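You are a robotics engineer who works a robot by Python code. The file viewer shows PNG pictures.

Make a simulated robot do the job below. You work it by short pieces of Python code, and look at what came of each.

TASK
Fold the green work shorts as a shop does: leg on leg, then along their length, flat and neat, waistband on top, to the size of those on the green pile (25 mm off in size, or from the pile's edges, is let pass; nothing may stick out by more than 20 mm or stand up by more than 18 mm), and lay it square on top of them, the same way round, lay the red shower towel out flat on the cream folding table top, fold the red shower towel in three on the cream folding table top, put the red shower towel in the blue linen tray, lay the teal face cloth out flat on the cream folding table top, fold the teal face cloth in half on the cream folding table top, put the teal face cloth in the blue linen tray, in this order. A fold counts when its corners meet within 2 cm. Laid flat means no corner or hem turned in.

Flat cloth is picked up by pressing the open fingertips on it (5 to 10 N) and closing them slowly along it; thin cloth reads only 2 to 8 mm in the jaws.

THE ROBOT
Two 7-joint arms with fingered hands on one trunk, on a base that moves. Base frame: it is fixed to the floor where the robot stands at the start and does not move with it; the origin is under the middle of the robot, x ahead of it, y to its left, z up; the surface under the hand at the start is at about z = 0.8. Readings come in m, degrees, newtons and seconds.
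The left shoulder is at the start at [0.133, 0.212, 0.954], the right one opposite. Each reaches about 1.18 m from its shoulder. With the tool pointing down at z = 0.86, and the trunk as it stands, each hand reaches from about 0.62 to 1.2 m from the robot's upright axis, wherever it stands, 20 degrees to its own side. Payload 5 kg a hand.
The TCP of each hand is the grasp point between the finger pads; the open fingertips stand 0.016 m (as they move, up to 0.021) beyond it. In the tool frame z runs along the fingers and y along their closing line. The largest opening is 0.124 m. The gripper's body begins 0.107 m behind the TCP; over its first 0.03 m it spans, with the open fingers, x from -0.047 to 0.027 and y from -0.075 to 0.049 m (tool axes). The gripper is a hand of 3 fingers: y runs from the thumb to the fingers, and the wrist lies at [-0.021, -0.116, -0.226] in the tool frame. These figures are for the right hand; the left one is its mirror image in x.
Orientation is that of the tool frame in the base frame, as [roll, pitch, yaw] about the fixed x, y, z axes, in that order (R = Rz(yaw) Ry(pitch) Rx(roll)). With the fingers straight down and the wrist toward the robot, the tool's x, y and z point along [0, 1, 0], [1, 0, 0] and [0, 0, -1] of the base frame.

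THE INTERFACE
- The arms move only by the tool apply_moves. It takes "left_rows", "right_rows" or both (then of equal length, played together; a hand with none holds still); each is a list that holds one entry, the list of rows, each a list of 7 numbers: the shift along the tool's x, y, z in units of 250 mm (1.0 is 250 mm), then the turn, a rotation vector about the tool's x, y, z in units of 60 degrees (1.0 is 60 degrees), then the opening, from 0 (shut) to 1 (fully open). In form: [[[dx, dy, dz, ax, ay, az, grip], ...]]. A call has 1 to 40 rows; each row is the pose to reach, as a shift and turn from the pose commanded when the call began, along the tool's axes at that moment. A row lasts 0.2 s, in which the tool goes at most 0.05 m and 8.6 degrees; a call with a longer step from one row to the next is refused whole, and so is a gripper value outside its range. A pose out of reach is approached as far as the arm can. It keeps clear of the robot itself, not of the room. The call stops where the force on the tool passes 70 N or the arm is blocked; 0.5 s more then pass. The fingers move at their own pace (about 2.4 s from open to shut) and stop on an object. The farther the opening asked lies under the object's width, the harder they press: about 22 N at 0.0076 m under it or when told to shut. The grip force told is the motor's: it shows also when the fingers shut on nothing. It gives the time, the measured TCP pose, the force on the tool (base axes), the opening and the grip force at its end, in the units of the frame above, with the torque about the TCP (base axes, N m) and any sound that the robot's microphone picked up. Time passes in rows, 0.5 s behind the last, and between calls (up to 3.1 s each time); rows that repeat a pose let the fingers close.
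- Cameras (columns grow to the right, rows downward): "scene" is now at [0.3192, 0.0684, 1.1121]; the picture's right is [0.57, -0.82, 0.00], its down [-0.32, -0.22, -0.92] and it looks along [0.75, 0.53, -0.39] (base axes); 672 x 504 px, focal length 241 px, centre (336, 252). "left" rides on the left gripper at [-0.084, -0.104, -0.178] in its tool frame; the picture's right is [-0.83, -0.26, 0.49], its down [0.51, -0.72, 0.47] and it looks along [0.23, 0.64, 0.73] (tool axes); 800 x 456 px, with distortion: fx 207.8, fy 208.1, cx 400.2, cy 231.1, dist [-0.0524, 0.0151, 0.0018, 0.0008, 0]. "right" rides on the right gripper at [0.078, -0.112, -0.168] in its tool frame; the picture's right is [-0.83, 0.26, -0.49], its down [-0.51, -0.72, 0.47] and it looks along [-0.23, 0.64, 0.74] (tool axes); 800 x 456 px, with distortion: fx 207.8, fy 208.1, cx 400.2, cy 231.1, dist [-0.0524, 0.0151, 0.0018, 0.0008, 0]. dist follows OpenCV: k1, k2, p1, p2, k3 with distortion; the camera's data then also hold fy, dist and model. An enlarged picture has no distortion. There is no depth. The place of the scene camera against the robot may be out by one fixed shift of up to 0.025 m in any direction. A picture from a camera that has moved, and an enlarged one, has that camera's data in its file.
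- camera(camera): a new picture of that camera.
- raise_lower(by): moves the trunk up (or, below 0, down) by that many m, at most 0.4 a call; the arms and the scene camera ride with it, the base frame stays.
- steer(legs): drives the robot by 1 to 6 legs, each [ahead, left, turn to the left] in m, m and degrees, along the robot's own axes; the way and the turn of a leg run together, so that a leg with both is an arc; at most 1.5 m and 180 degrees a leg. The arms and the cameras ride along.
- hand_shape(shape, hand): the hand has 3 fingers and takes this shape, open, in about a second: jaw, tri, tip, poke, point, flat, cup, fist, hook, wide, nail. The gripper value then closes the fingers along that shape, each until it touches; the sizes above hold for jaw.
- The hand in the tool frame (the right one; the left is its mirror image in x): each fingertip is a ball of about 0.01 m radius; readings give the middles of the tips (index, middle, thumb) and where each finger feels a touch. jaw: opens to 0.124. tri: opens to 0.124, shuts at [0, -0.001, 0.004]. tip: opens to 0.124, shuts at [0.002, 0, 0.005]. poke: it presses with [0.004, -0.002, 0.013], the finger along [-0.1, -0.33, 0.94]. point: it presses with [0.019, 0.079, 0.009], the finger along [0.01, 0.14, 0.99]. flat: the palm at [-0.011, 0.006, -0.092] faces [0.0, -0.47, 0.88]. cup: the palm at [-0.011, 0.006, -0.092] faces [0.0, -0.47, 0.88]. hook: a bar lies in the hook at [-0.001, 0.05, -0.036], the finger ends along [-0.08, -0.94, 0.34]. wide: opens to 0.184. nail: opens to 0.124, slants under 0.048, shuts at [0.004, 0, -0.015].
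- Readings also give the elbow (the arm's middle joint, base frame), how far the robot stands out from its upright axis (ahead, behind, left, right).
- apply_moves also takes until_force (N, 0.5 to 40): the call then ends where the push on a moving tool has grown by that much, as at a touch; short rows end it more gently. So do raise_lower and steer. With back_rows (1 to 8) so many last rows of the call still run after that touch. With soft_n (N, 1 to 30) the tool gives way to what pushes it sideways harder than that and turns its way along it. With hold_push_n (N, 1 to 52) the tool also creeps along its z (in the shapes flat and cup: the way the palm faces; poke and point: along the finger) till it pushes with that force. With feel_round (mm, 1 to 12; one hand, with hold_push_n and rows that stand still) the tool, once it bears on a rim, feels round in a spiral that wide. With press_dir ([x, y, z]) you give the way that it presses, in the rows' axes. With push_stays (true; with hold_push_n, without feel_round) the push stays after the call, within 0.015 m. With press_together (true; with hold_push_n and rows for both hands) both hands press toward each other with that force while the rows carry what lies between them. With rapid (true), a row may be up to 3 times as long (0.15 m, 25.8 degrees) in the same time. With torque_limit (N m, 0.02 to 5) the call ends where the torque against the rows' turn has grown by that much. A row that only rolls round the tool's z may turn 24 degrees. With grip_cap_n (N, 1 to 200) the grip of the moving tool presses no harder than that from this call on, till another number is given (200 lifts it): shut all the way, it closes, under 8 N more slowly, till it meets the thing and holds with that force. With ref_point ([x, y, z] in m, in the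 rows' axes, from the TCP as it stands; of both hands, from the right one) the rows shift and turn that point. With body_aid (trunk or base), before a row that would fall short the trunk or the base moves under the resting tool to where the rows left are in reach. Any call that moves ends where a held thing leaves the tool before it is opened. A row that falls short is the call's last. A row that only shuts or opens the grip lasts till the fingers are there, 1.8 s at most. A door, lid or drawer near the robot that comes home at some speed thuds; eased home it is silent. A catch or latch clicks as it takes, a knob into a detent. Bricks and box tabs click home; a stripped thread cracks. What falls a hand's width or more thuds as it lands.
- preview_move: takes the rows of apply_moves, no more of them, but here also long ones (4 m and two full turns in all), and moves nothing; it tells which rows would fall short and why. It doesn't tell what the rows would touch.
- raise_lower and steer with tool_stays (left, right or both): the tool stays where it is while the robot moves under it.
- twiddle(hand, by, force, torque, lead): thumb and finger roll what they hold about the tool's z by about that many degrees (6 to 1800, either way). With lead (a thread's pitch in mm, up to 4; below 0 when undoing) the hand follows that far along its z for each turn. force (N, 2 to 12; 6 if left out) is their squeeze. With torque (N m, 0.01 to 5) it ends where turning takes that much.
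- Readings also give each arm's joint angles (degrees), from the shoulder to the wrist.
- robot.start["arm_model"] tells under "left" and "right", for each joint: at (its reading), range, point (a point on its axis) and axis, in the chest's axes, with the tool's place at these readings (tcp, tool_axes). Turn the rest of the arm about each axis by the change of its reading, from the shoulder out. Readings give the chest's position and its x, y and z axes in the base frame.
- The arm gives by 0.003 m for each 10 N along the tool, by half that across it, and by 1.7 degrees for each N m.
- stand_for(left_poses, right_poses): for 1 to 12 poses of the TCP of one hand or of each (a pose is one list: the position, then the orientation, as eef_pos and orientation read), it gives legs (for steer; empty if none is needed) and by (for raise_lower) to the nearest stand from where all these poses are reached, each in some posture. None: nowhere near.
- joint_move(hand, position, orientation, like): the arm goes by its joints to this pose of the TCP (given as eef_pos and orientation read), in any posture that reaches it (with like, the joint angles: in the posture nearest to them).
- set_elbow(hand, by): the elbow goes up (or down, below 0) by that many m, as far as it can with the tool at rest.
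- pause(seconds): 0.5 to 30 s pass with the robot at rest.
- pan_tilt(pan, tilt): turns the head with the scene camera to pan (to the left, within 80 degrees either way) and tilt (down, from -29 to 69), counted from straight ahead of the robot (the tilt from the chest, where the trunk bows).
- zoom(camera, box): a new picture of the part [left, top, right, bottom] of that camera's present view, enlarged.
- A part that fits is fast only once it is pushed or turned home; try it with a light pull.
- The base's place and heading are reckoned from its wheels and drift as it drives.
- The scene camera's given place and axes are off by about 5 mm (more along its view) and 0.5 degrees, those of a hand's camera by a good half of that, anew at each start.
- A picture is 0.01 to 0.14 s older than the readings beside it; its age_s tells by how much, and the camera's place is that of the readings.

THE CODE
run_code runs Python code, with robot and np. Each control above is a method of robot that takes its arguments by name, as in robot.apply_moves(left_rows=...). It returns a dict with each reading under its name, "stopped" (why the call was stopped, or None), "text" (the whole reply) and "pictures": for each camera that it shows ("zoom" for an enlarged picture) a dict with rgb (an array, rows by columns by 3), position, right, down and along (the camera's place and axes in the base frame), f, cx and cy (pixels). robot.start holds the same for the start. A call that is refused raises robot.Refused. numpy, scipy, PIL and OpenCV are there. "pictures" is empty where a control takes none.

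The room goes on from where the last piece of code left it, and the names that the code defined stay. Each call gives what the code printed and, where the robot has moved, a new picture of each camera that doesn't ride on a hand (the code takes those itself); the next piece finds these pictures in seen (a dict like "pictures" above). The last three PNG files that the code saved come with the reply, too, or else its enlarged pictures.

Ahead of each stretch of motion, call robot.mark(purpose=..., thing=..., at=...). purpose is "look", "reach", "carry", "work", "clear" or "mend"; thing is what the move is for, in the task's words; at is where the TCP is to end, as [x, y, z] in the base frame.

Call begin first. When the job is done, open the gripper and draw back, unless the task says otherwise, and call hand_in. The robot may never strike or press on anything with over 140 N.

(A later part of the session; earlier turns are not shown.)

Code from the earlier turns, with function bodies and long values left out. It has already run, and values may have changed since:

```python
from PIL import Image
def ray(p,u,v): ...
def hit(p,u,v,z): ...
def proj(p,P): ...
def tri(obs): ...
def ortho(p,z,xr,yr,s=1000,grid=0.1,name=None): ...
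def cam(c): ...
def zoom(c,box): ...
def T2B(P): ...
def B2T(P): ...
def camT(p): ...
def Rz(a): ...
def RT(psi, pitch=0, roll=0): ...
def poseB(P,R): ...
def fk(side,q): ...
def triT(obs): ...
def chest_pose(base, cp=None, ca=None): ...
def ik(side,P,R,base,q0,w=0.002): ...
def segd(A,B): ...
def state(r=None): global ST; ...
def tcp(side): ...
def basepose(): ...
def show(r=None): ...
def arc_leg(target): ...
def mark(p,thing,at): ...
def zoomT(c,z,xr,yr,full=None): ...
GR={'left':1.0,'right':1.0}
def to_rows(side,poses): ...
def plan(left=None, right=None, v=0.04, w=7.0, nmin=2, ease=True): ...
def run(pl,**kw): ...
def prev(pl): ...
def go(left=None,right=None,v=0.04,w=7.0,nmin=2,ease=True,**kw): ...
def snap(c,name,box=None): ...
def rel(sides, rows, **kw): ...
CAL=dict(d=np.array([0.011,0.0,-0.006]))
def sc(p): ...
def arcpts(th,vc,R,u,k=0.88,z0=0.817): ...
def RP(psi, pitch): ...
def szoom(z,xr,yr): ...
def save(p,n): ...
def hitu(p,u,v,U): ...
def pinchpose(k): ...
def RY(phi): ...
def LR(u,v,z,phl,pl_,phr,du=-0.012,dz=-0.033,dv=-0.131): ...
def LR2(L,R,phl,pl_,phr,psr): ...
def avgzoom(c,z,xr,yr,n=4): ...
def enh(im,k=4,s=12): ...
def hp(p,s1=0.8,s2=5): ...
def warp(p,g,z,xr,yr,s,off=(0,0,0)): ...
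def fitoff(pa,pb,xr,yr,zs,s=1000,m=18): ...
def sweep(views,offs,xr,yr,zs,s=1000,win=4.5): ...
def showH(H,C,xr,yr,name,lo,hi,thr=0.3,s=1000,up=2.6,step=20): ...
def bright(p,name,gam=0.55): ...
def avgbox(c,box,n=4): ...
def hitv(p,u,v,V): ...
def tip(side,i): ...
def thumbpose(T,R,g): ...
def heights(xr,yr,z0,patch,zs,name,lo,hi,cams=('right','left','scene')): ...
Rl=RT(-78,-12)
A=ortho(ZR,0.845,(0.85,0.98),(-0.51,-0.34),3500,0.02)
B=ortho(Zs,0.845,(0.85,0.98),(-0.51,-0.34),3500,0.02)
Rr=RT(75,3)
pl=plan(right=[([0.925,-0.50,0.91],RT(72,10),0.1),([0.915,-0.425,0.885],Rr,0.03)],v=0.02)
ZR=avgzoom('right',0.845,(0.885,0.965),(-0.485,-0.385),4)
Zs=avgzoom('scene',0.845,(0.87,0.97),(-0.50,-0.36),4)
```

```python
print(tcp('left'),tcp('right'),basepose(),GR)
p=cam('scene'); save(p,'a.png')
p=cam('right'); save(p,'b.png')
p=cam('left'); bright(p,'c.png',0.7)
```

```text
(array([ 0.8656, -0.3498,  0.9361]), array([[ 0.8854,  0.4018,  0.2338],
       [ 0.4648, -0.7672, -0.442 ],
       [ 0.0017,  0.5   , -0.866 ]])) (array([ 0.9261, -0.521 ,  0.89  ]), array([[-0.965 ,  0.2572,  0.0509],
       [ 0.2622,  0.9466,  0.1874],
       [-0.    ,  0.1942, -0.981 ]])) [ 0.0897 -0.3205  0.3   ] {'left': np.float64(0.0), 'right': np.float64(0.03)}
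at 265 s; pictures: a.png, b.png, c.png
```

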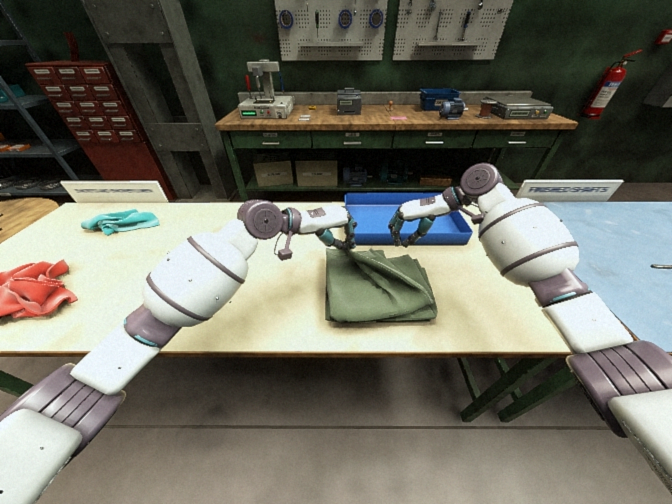

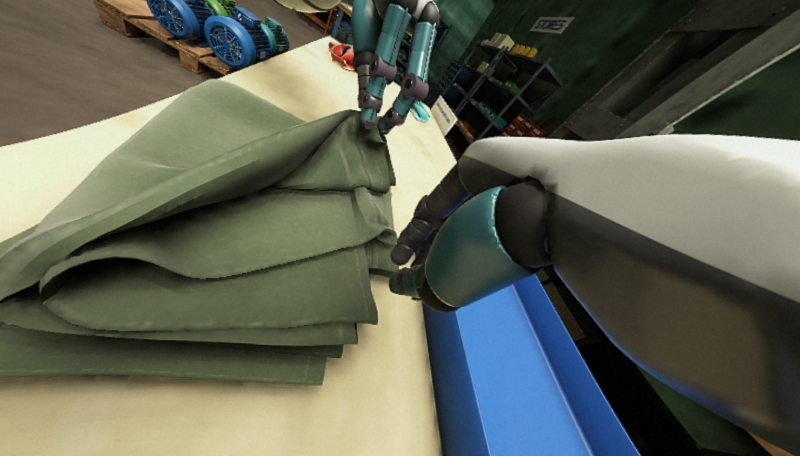

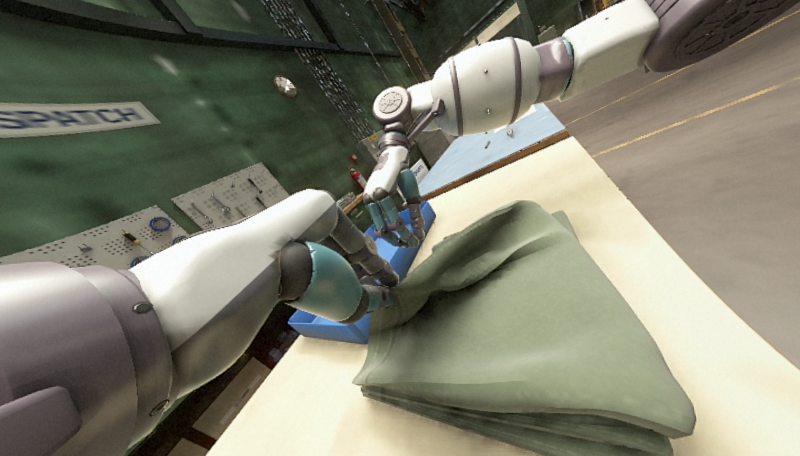

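```python
p=avgbox('right',[230,90,450,300]) if False else zoom('right',[180,90,500,340]); bright(camT(p),'a.png',0.8)
p=zoom('scene',[300,220,460,340]); bright(camT(p),'b.png',0.8)
p=zoom('left',[330,200,600,400]); bright(camT(p),'c.png',0.8)
```

```text
at 265 s; pictures: a.png, b.png, c.png
```

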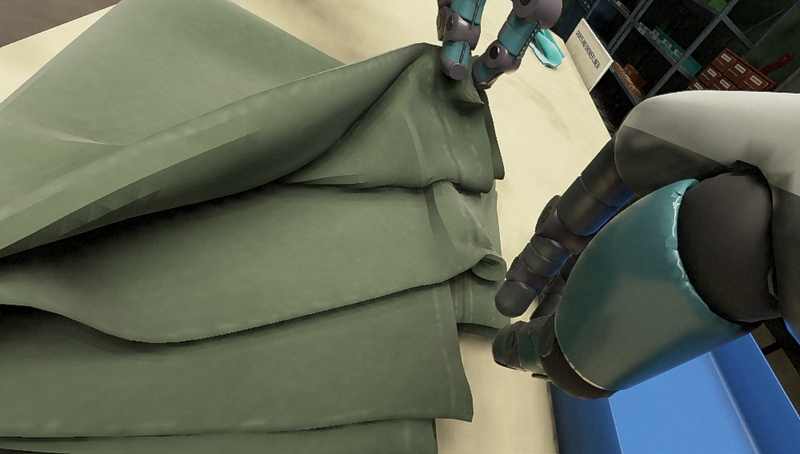

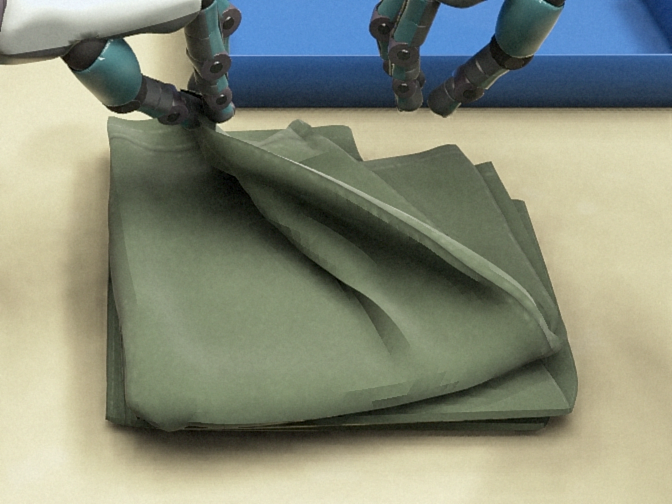

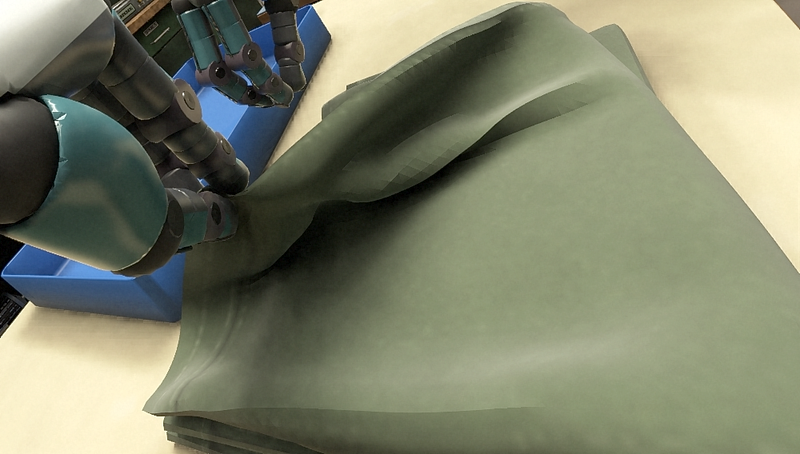

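```python
ps=[zoom('right',[320,170,420,290]) for _ in range(3)];p=dict(ps[0]);p['rgb']=np.mean([q['rgb'] for q in ps],0).astype(np.uint8);bright(camT(p),'a.png',0.7);pR=camT(p)
ps=[zoom('scene',[350,238,400,275]) for _ in range(3)];p=dict(ps[0]);p['rgb']=np.mean([q['rgb'] for q in ps],0).astype(np.uint8);bright(camT(p),'b.png',0.7)
```

```text
at 265 s; pictures: a.png, b.png
```

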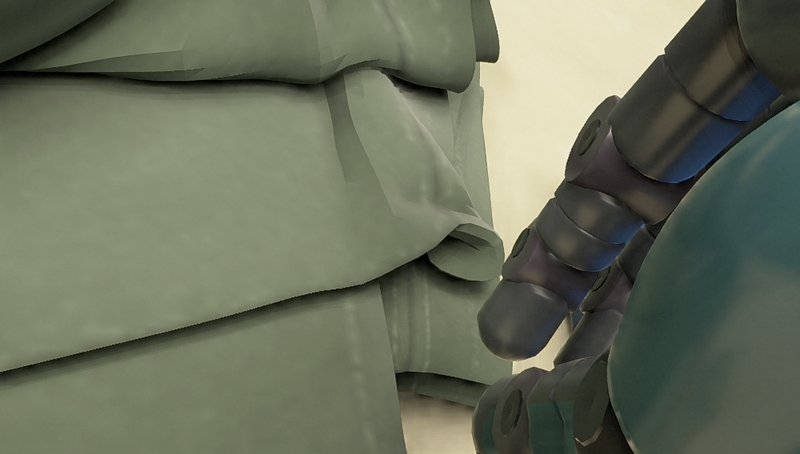

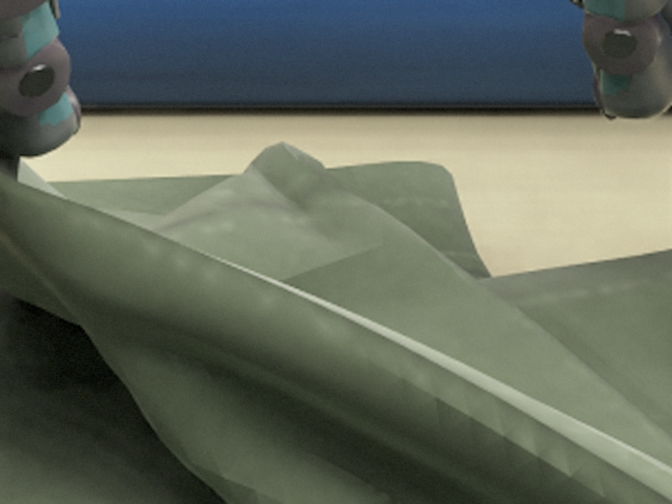

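```python
mark('work','green work shorts',(0.928,-0.462,0.866))
pl=plan(left=[((0.895,-0.41,0.92),RT(-62,26),0),((0.928,-0.462,0.872),RT(-62,20),0)],
        right=[((0.90,-0.585,0.925),RT(55,10),0.2),((0.87,-0.63,0.94),RT(40,8),0.35)],v=0.02,w=5)
prev(pl)
r=run(pl);show(r)
p=szoom(0.85,(0.62,1.02),(-0.66,-0.22));ortho(p,0.85,(0.62,1.02),(-0.66,-0.22),s=1800,grid=0.05,name='a.png')
p=zoomT('right',0.85,(0.66,1.0),(-0.62,-0.26));bright(p,'b.png',0.8)
p=zoomT('left',0.85,(0.66,1.0),(-0.62,-0.26));bright(p,'c.png',0.8)
```

```text
rows 10 every row is in reach
left fingertips at the last pose, as now bent (base frame): [[1.027, -0.134, 0.867], [1.043, -0.117, 0.869], [1.024, -0.116, 0.863]]
right fingertips at the last pose, as now bent (base frame): [[1.029, -0.29, 0.936], [1.049, -0.301, 0.936], [1.024, -0.314, 0.933]]
t 267.2 stopped None base [ 0.0897 -0.3205  0.3   ]
left [ 0.9281 -0.4615  0.8719] z [ 0.16 -0.3  -0.94] y [ 0.44 -0.83  0.34] F [-0.   0.2  0.1] gap 0.0 ff 21.8 
    q [77.0, 15.6, -48.0, 81.8, 64.4, -52.5, -22.3] elb [ 0.53 -0.01  0.94]
right [ 0.8697 -0.6296  0.94  ] z [ 0.1   0.09 -0.99] y [0.76 0.63 0.14] F [ 0.  -0.8 -0.2] gap 0.0394 ff 0.0 
    q [61.8, 45.7, -17.9, 100.4, 68.1, -73.4, -15.6] elb [ 0.39 -0.87  0.97]
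  > left joints allow a turn about the tool's z of: [150.0, -150.0]
  > right joints allow a turn about the tool's z of: [100.0, -170.0]
at 267 s; pictures: scene, a.png, b.png, c.png
```

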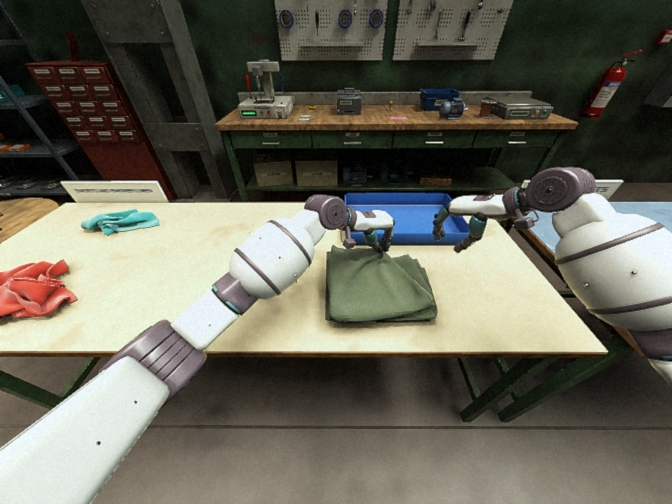

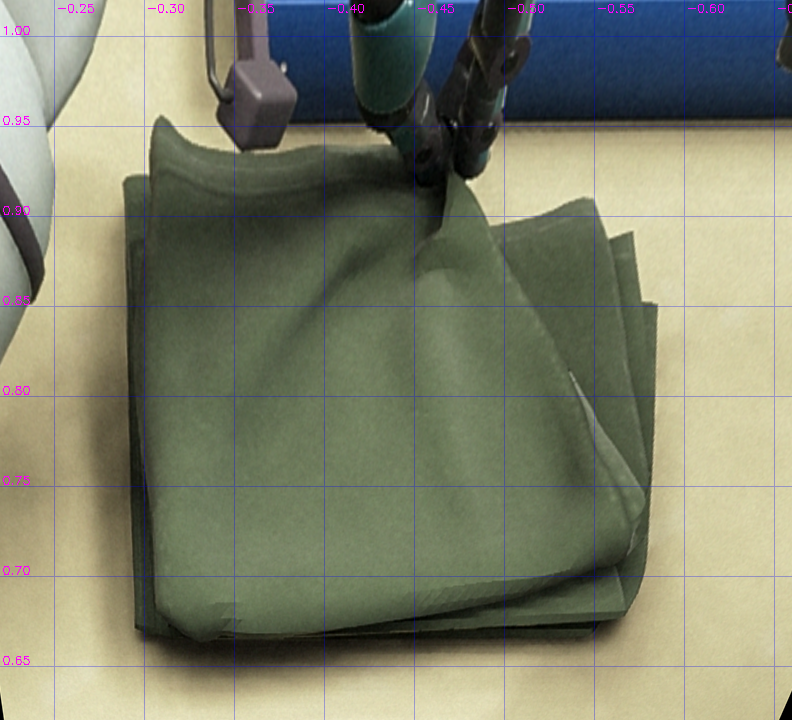

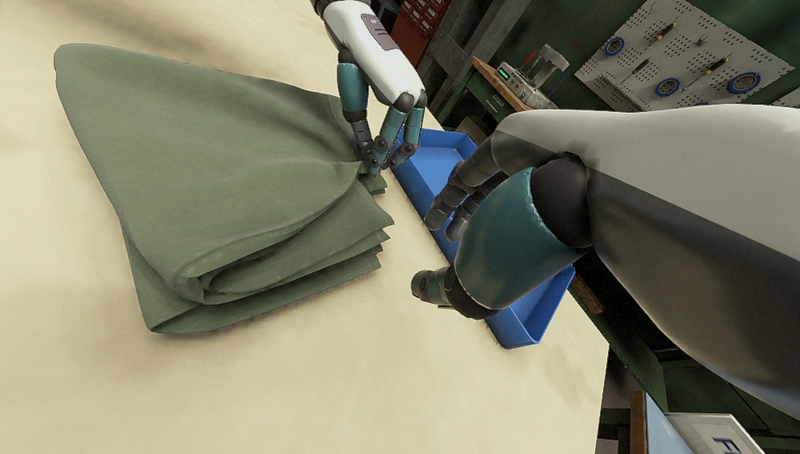

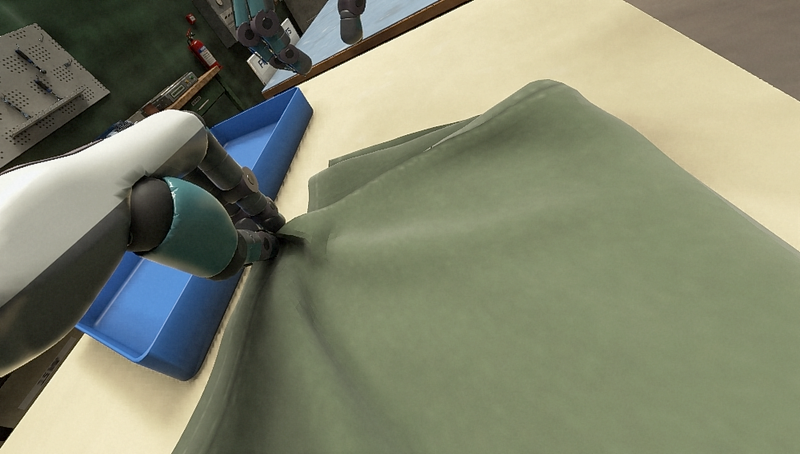

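```python
p=zoom('right',[320,115,440,215]);bright(camT(p),'a.png',0.7)
p=zoom('left',[220,190,360,290]);bright(camT(p),'b.png',0.6)
p=zoom('scene',[355,228,415,273]);bright(camT(p),'c.png',0.7)
```

```text
at 267 s; pictures: a.png, b.png, c.png
```

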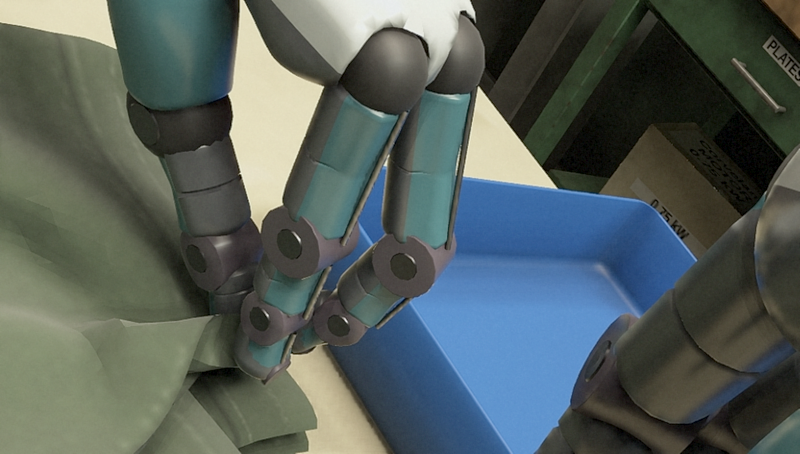

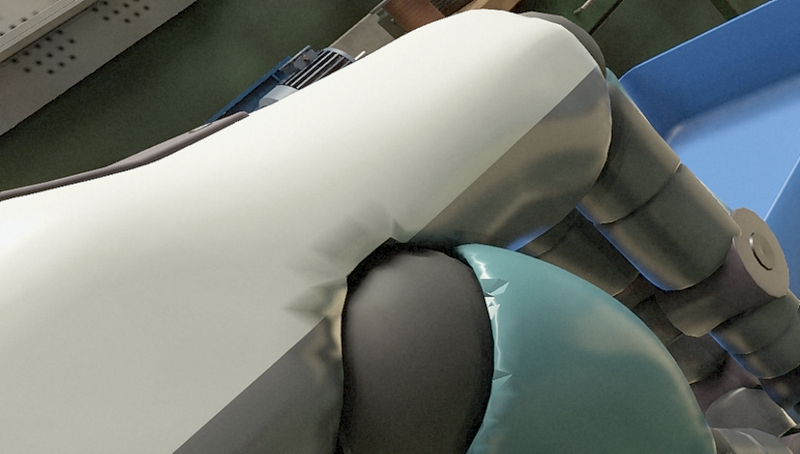

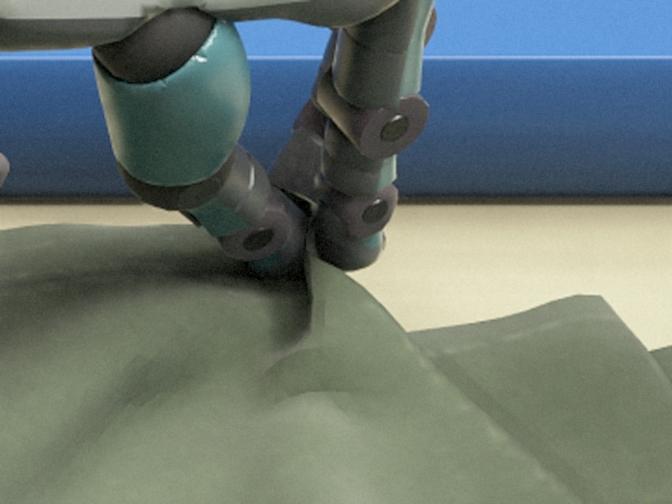

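```python
mark('clear','green work shorts',(0.93,-0.46,0.93))
T=tip('left',2);print(T)
R=RT(-62,16)
T1=T+np.array([0.005,-0.009,-0.003])
wp=[thumbpose(T1,R,0.0),thumbpose(T1+[0.001,-0.002,0],R,0.15),thumbpose(T1+[0.003,-0.005,0.001],R,0.3),thumbpose(T1+[0.006,-0.012,0.012],R,0.36),thumbpose(T1+[0.004,-0.012,0.05],R,0.36)]
pl=plan(left=wp,v=0.006,w=3)
print(len(pl['left']))
r=run(pl);show(r)
p=zoom('right',[320,115,440,215]);bright(camT(p),'a.png',0.7)
p=zoom('scene',[300,220,460,340]); bright(camT(p),'b.png',0.8)
```

```text
[ 0.9264 -0.4507  0.8642]
17
t 271.0 stopped None base [ 0.0897 -0.3205  0.3   ]
left [ 0.9498 -0.4982  0.9222] z [ 0.13 -0.25 -0.96] y [ 0.45 -0.85  0.28] F [0.  0.1 0. ] gap 0.0444 ff 0.1 
    q [84.1, 10.8, -49.7, 76.4, 63.3, -57.4, -18.4] elb [ 0.57 -0.05  0.99]
right [ 0.8696 -0.6298  0.9399] z [ 0.1   0.09 -0.99] y [0.76 0.63 0.14] F [-0.1 -0.6 -0.1] gap 0.0402 ff 0.1 
    q [61.8, 45.7, -18.0, 100.4, 68.1, -73.4, -15.7] elb [ 0.39 -0.87  0.97]
  > left joints allow a turn about the tool's z of: [90.0, -140.0]
at 271 s; pictures: scene, a.png, b.png
```

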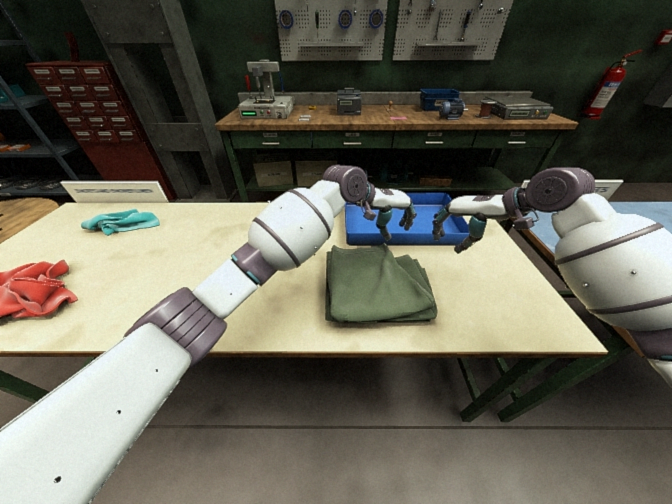

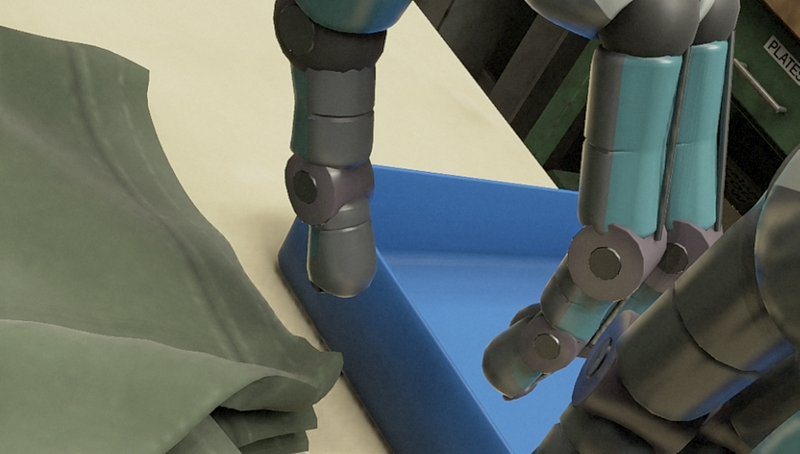

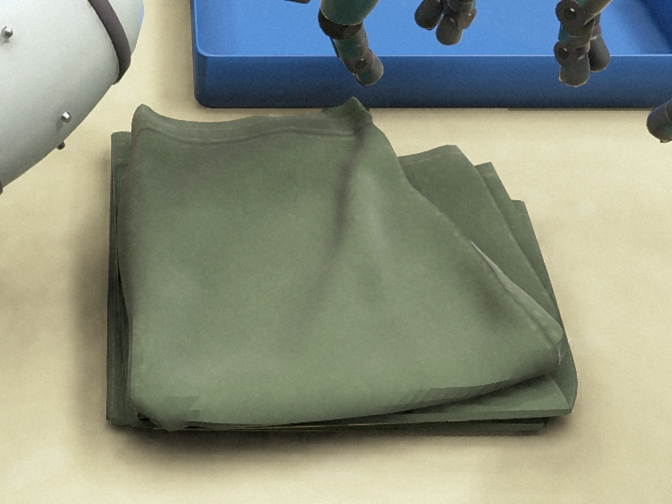

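```python
V,offs,H,C=heights((0.65,1.0),(-0.63,-0.26),0.846,((0.75,0.83),(-0.44,-0.35)),np.arange(0.825,0.89,0.001),'b.png',0.82,0.885)
bright(V[0],'a.png',0.8);bright(V[1],'c.png',0.8)
```

```text
[(np.float64(0.84), 0.11, np.float64(-0.017), np.float64(0.004)), (np.float64(0.84), 0.38, np.float64(-0.002), np.float64(0.01))]
at 271 s; pictures: b.png, a.png, c.png
```

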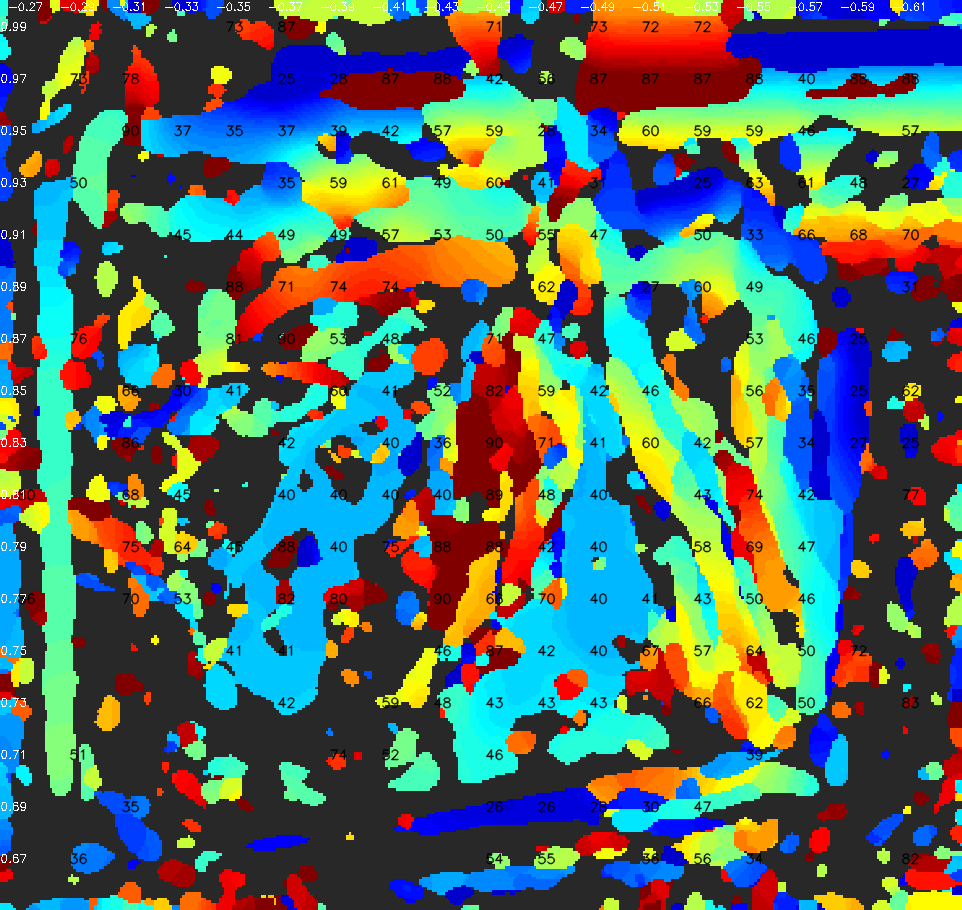

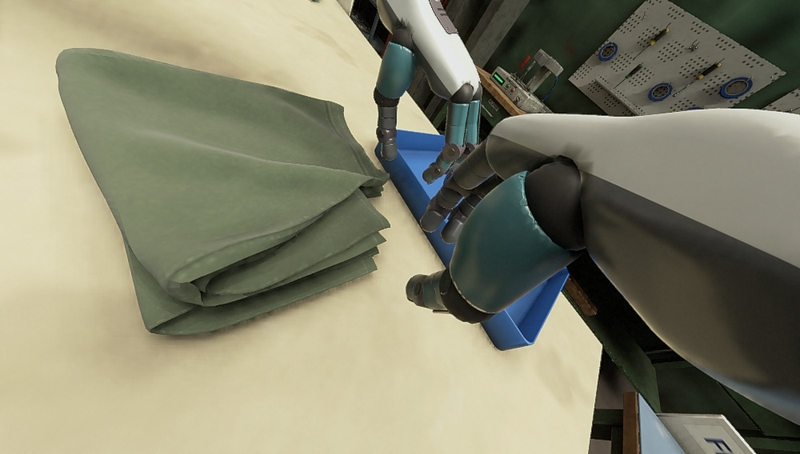

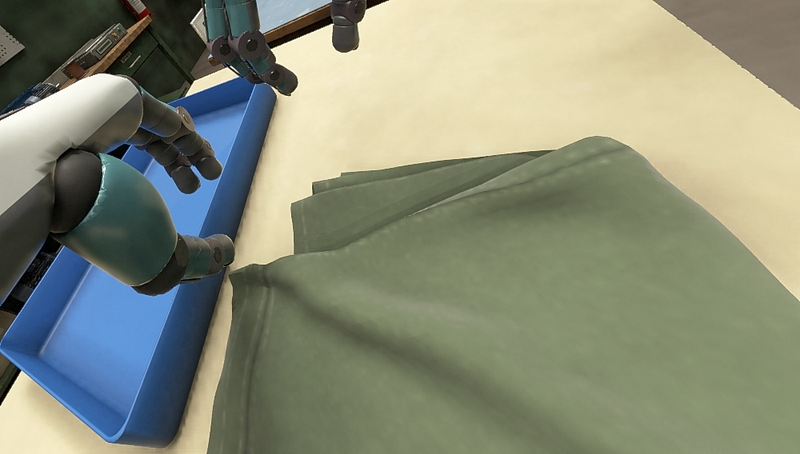

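```python
mark('clear','green work shorts',(0.88,-0.20,0.93))
r=go(left=[((0.92,-0.36,0.945),RT(-54,14),0.35),((0.88,-0.20,0.93),RT(-45,12),0.35)]);show(r)
V,offs,H,C=heights((0.65,1.0),(-0.63,-0.26),0.846,((0.75,0.83),(-0.44,-0.35)),np.arange(0.825,0.89,0.001),'b.png',0.82,0.885)
bright(V[0],'a.png',0.8);bright(V[1],'c.png',0.8)
```

```text
t 273.5 stopped None base [ 0.0897 -0.3205  0.3   ]
left [ 0.8791 -0.2008  0.9317] z [ 0.14 -0.15 -0.98] y [ 0.7  -0.69  0.2 ] F [ 0.4 -0.  -0.2] gap 0.0452 ff 0.0 
    q [72.6, 40.0, -39.3, 103.1, 62.7, -63.3, -3.7] elb [0.45 0.18 0.98]
right [ 0.8696 -0.6298  0.9395] z [ 0.1   0.09 -0.99] y [0.76 0.63 0.14] F [-0.1 -0.5 -0.2] gap 0.0402 ff 0.1 
    q [61.8, 45.7, -18.0, 100.4, 68.1, -73.4, -15.7] elb [ 0.39 -0.87  0.97]
  > left joints allow a turn about the tool's z of: [180.0, -160.0]
[(np.float64(0.846), 0.29, np.float64(-0.007), np.float64(0.0)), (np.float64(0.846), 0.41, np.float64(0.002), np.float64(0.002))]
at 273 s; pictures: scene, b.png, a.png, c.png
```

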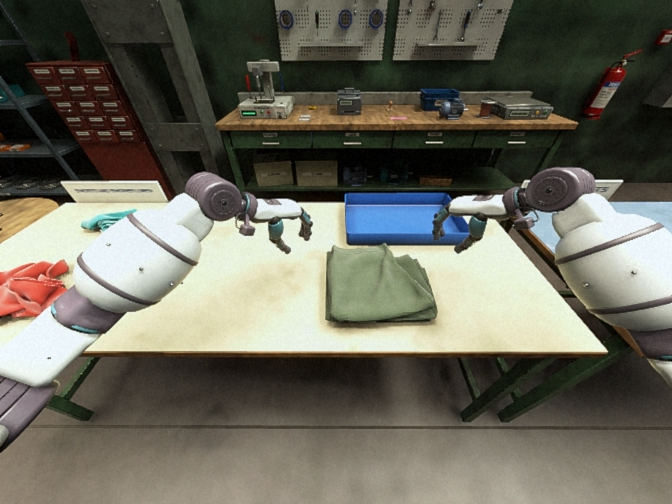

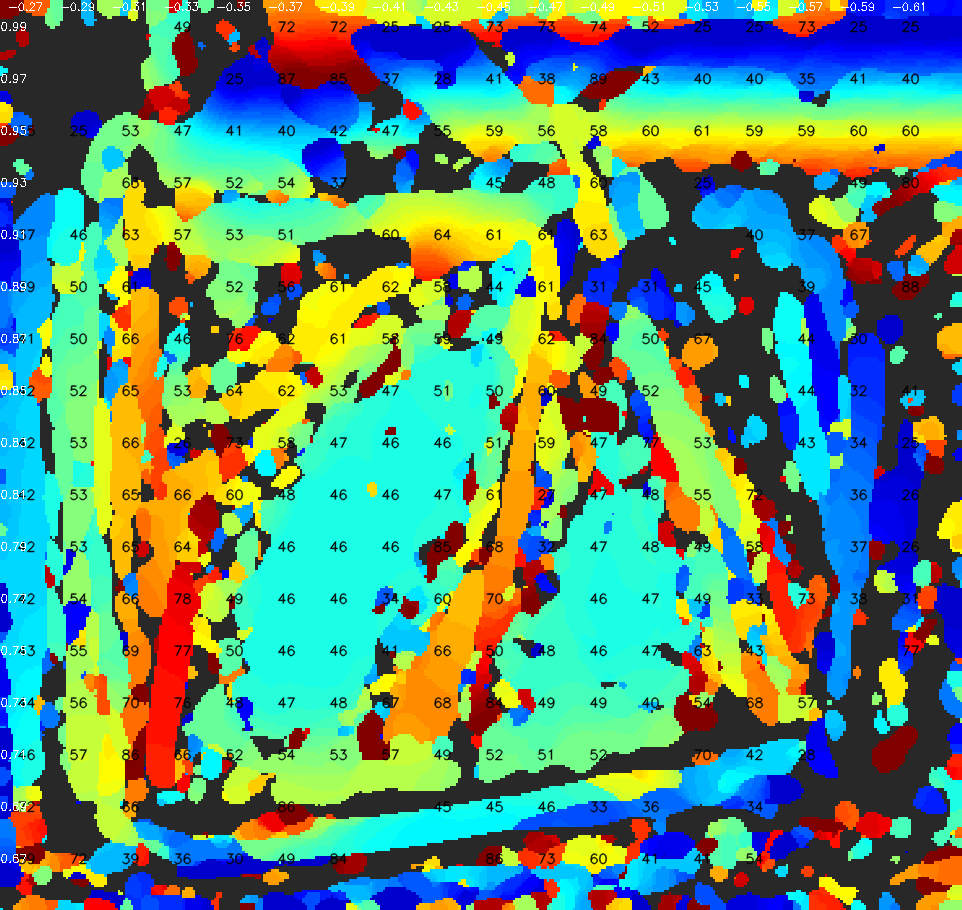

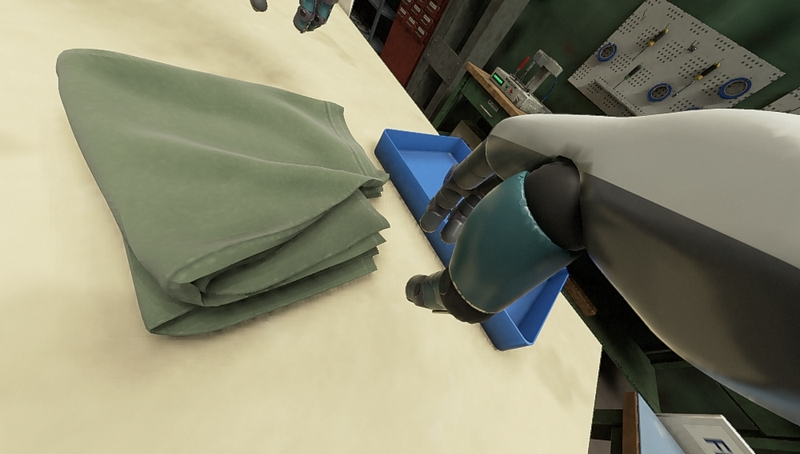

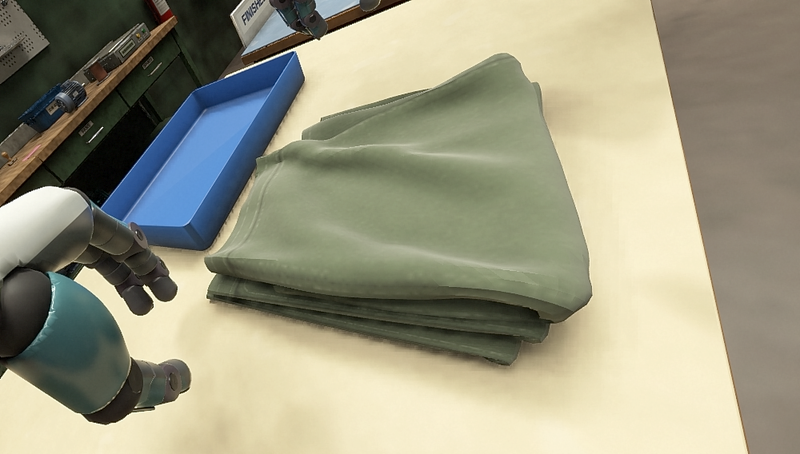

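```python
def avgz(c,box,n=3):
    ps=[zoom(c,box) for _ in range(n)];p=dict(ps[0]);p['rgb']=np.mean([q['rgb'] for q in ps],0).round().astype(np.uint8);return camT(p)
pL1=avgz('left',[470,240,650,342]);bright(pL1,'a.png',0.6)
pL2=avgz('left',[280,220,480,334]);bright(pL2,'b.png',0.6)
pR1=avgz('right',[190,200,350,320]);bright(pR1,'c.png',0.7)
```

```text
at 273 s; pictures: a.png, b.png, c.png
```

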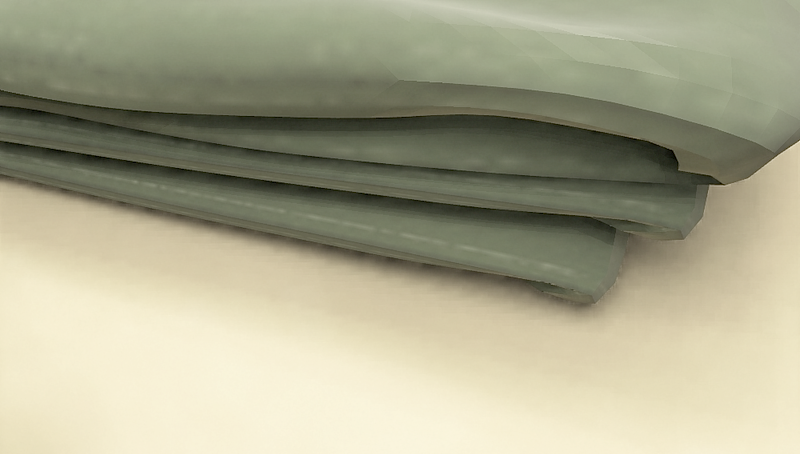

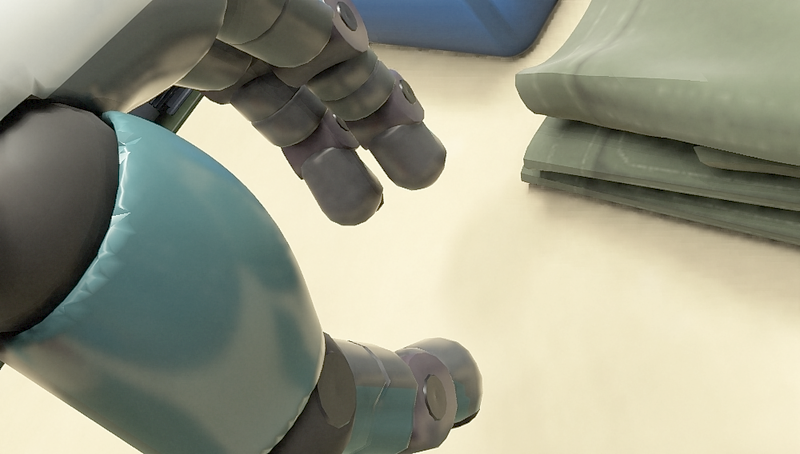

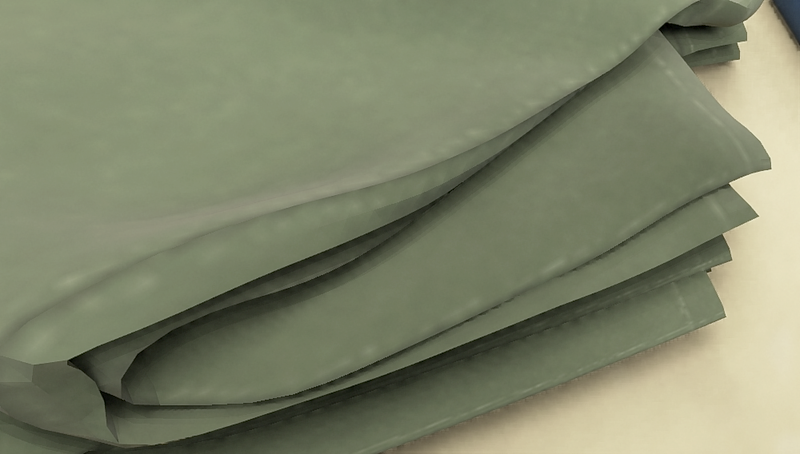

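```python
pE0=avgz('left',[430,35,570,115]);bright(pE0,'a.png',0.7)
pE1=avgz('right',[130,230,270,330]);bright(pE1,'b.png',0.7)
pE2=avgz('scene',[400,270,450,320]);bright(pE2,'c.png',0.7)
print(pE0['position'],pE1['position'],pE2['position'])
```

```text
[ 0.7134 -0.1756  1.0823] [ 0.7393 -0.654   1.0701] [ 0.3339 -0.3243  1.3723]
at 273 s; pictures: a.png, b.png, c.png
```

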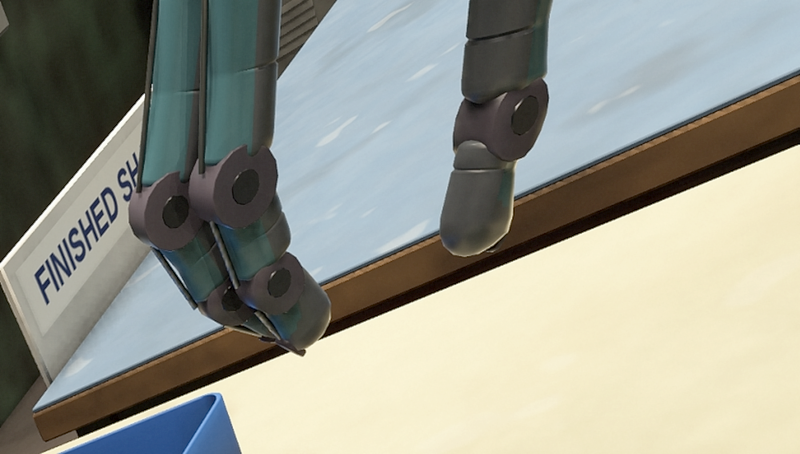

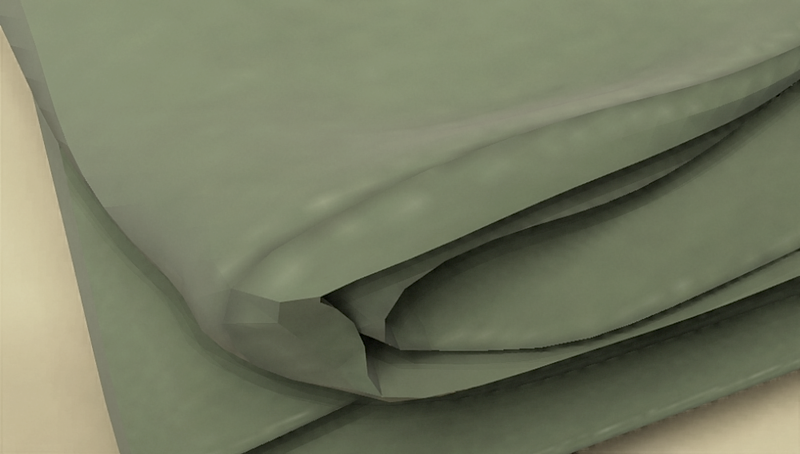

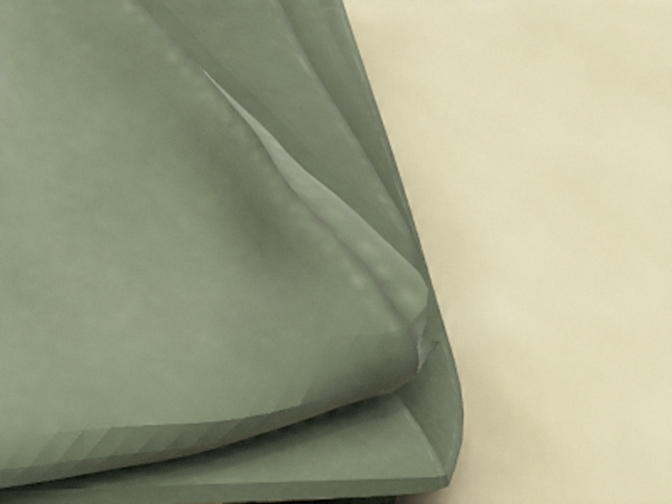

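```python
def zat(c,P,half=0.06,n=3):
    p=camT(cam(c)) if c!='scene' else sc(cam(c))
    uv=proj(p,np.array(P));d=np.linalg.norm(np.array(P)-p['position'])
    H,W=p['rgb'].shape[:2]
    e=[proj(p,np.array(P)+half*np.array(a))-uv for a in (p['right'],p['down'])]
    w=max(abs(e[0][0]),W/12);h=w*H/W
    cx=np.clip(uv[0],w,W-w);cy=np.clip(uv[1],h,H-h)
    q=avgz(c,[cx-w,cy-h,cx+w,cy+h],n)
    if c=='scene': q['position']=q['position']+Rz(basepose()[2])@CAL['d']
    return q
pE0=zat('left',(0.75,-0.56,0.865));bright(pE0,'a.png',0.7)
pE2['position']=pE2['position']+Rz(basepose()[2])@CAL['d']
print(tri([(pE1,322,298),(pE2,428,288)]))
print(tri([(pE1,228,290),(pE2,410,335)]))
print(tri([(pE1,380,397),(pE2,437,343)]))
```

```text
(array([ 0.7248, -0.5694,  0.8689]), [0.002, 0.002])
(array([ 0.7145, -0.5624,  0.8643]), [0.0028, 0.0028])
(array([ 0.7272, -0.5796,  0.8424]), [0.002, 0.002])
at 273 s; pictures: a.png
```

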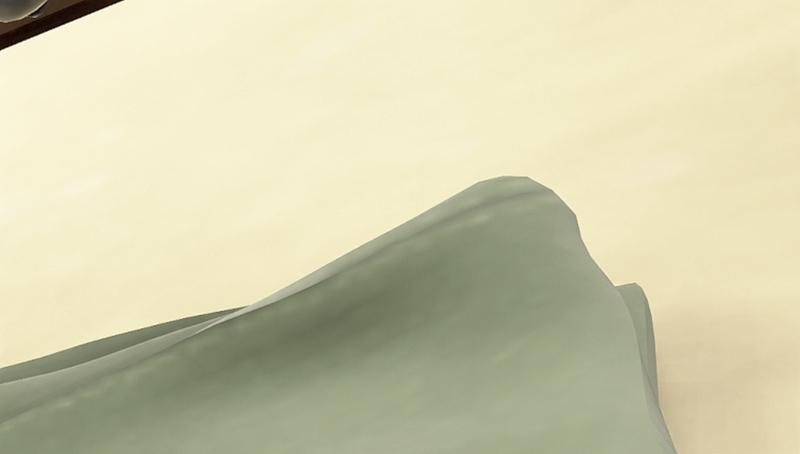

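```python
mark('work','green work shorts',(0.742,-0.556,0.855))
R=RT(25,3)
pl=plan(right=[((0.77,-0.575,0.92),RT(30,5),0.15),((0.742,-0.556,0.885),R,0.1),((0.742,-0.556,0.862),R,0.1)],v=0.035)
prev(pl);r=run(pl);show(r)
r=rel(['right'],[((0,0,0),0.1)]*10,hold_push_n=25);show(r)
p=zat('left',(0.75,-0.56,0.865));bright(p,'a.png',0.7)
r=go(right=[((0.742,-0.556,0.89),R,0.1),((0.79,-0.61,0.93),RT(32,6),0.2)],v=0.03);show(r)
pE0b=zat('left',(0.75,-0.56,0.865));bright(pE0b,'b.png',0.7)
p=zat('right',(0.75,-0.56,0.86),0.09);bright(p,'c.png',0.7)
```

```text
rows 7 every row is in reach
right fingertips at the last pose, as now bent (base frame): [[0.901, -0.249, 0.858], [0.919, -0.266, 0.858], [0.862, -0.3, 0.855]]
t 275.3 stopped None base [ 0.0897 -0.3205  0.3   ]
left [ 0.8791 -0.2011  0.9319] z [ 0.14 -0.14 -0.98] y [ 0.7  -0.69  0.2 ] F [0.2 0.2 0.1] gap 0.0452 ff 0.1 
    q [72.7, 39.9, -39.3, 103.0, 62.7, -63.4, -3.6] elb [0.45 0.18 0.98]
right [ 0.7418 -0.5567  0.861 ] z [ 0.05  0.02 -1.  ] y [0.91 0.42 0.05] F [ 0.  -1.1  0.1] gap 0.0154 ff 11.8 
    q [45.7, 47.0, -19.9, 123.2, 45.3, -74.9, 15.1] elb [ 0.3  -0.88  0.92]
  > right joints allow a turn about the tool's z of: [70.0, -210.0]
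t 277.6 stopped None base [ 0.0897 -0.3205  0.3   ]
left [ 0.8777 -0.2003  0.9327] z [ 0.14 -0.15 -0.98] y [ 0.7  -0.69  0.2 ] F [ 0.   0.  -0.1] gap 0.0452 ff 0.0 
    q [72.7, 40.0, -39.3, 103.0, 62.7, -63.4, -3.7] elb [0.45 0.18 0.98]
right [ 0.7429 -0.5554  0.8505] z [ 0.06  0.03 -1.  ] y [0.9  0.42 0.06] F [ 0.3 -2.2 23. ] gap 0.0074 ff 0.7 
    q [44.6, 46.7, -20.1, 122.4, 44.5, -73.1, 14.6] elb [ 0.3  -0.88  0.92]
  > left_mean force: [0.1, 0.1, 0.02]
  > right_mean force: [0.45, -1.98, 17.06]
  > right joints allow a turn about the tool's z of: [70.0, -210.0]
t 279.2 stopped None base [ 0.0897 -0.3205  0.3   ]
left [ 0.8795 -0.2008  0.9318] z [ 0.14 -0.14 -0.98] y [ 0.7  -0.69  0.2 ] F [0.3 0.1 0.1] gap 0.0452 ff 0.1 
    q [72.7, 40.0, -39.3, 103.0, 62.7, -63.4, -3.7] elb [0.45 0.18 0.98]
right [ 0.7911 -0.6107  0.9176] z [ 0.08  0.05 -1.  ] y [0.85 0.52 0.09] F [ 0.  -0.5 -0.5] gap 0.0238 ff 0.0 
    q [51.9, 50.4, -16.3, 115.3, 59.6, -72.7, 1.4] elb [ 0.33 -0.9   0.96]
  > right joints allow a turn about the tool's z of: [80.0, -190.0]
at 279 s; pictures: scene, a.png, b.png, c.png
```

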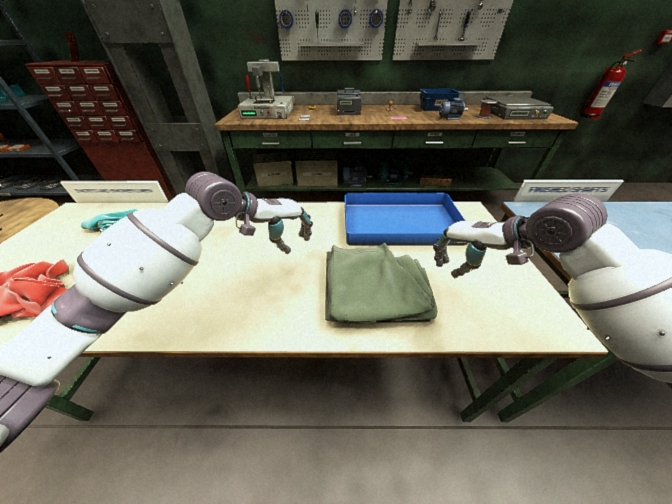

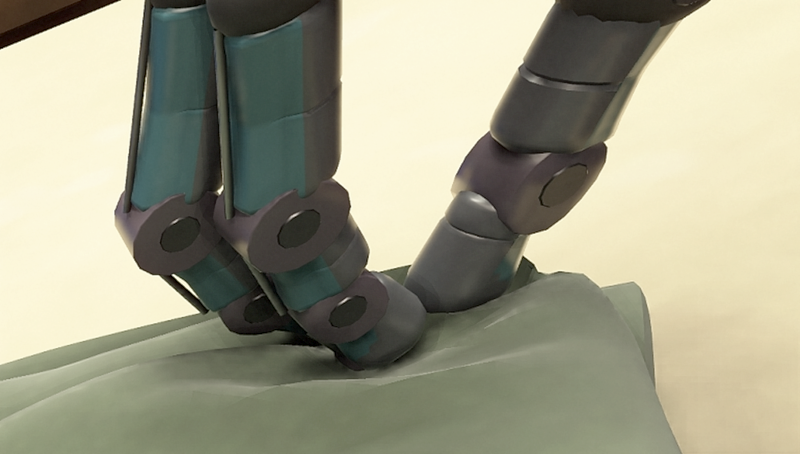

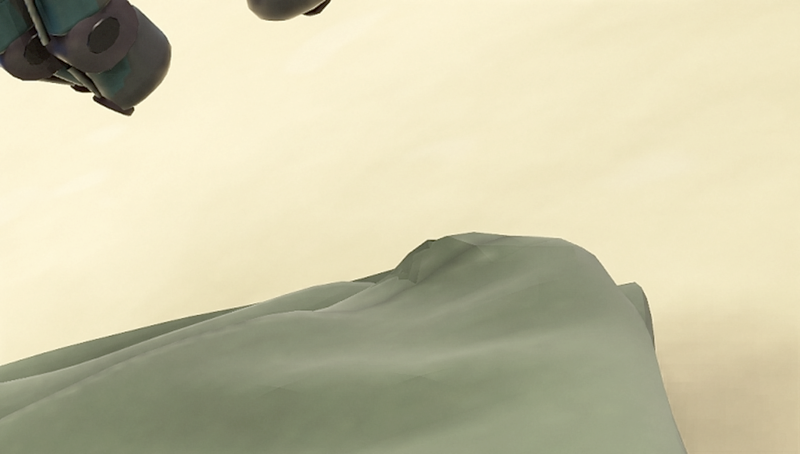

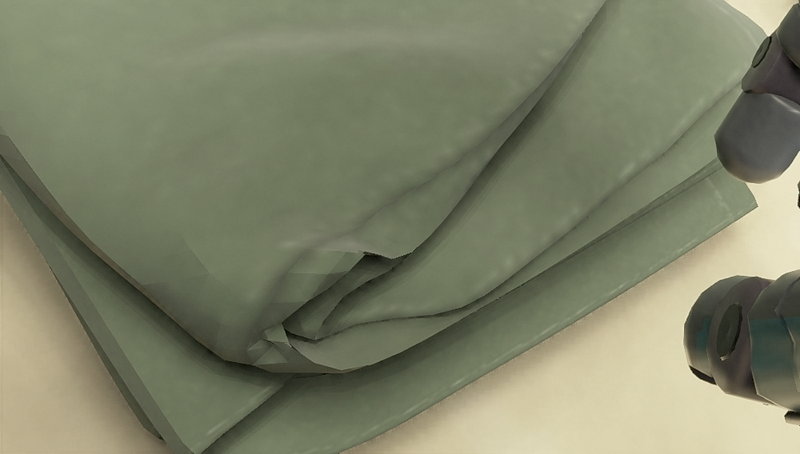

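```python
def hitv(p,u,v,vv):
    o,d=ray(p,u,v);return o+d*(vv-o[1])/d[1]
print(hitv(pE0,505,177,-0.567),hitv(pE0b,470,232,-0.567),hitv(pE0b,560,239,-0.567),hitv(pE0b,340,283,-0.555))
V,offs,H,C=heights((0.65,1.0),(-0.63,-0.26),0.846,((0.75,0.83),(-0.44,-0.35)),np.arange(0.825,0.89,0.001),'b.png',0.82,0.885)
bright(V[0],'a.png',0.8);bright(V[1],'c.png',0.8)
```

```text
[ 0.7316 -0.567   0.8669] [ 0.7378 -0.567   0.8542] [ 0.721  -0.567   0.8464] [ 0.7624 -0.555   0.8555]
[(np.float64(0.846), 0.38, np.float64(-0.008), np.float64(-0.001)), (np.float64(0.846), 0.46, np.float64(0.001), np.float64(0.001))]
at 279 s; pictures: b.png, a.png, c.png
```

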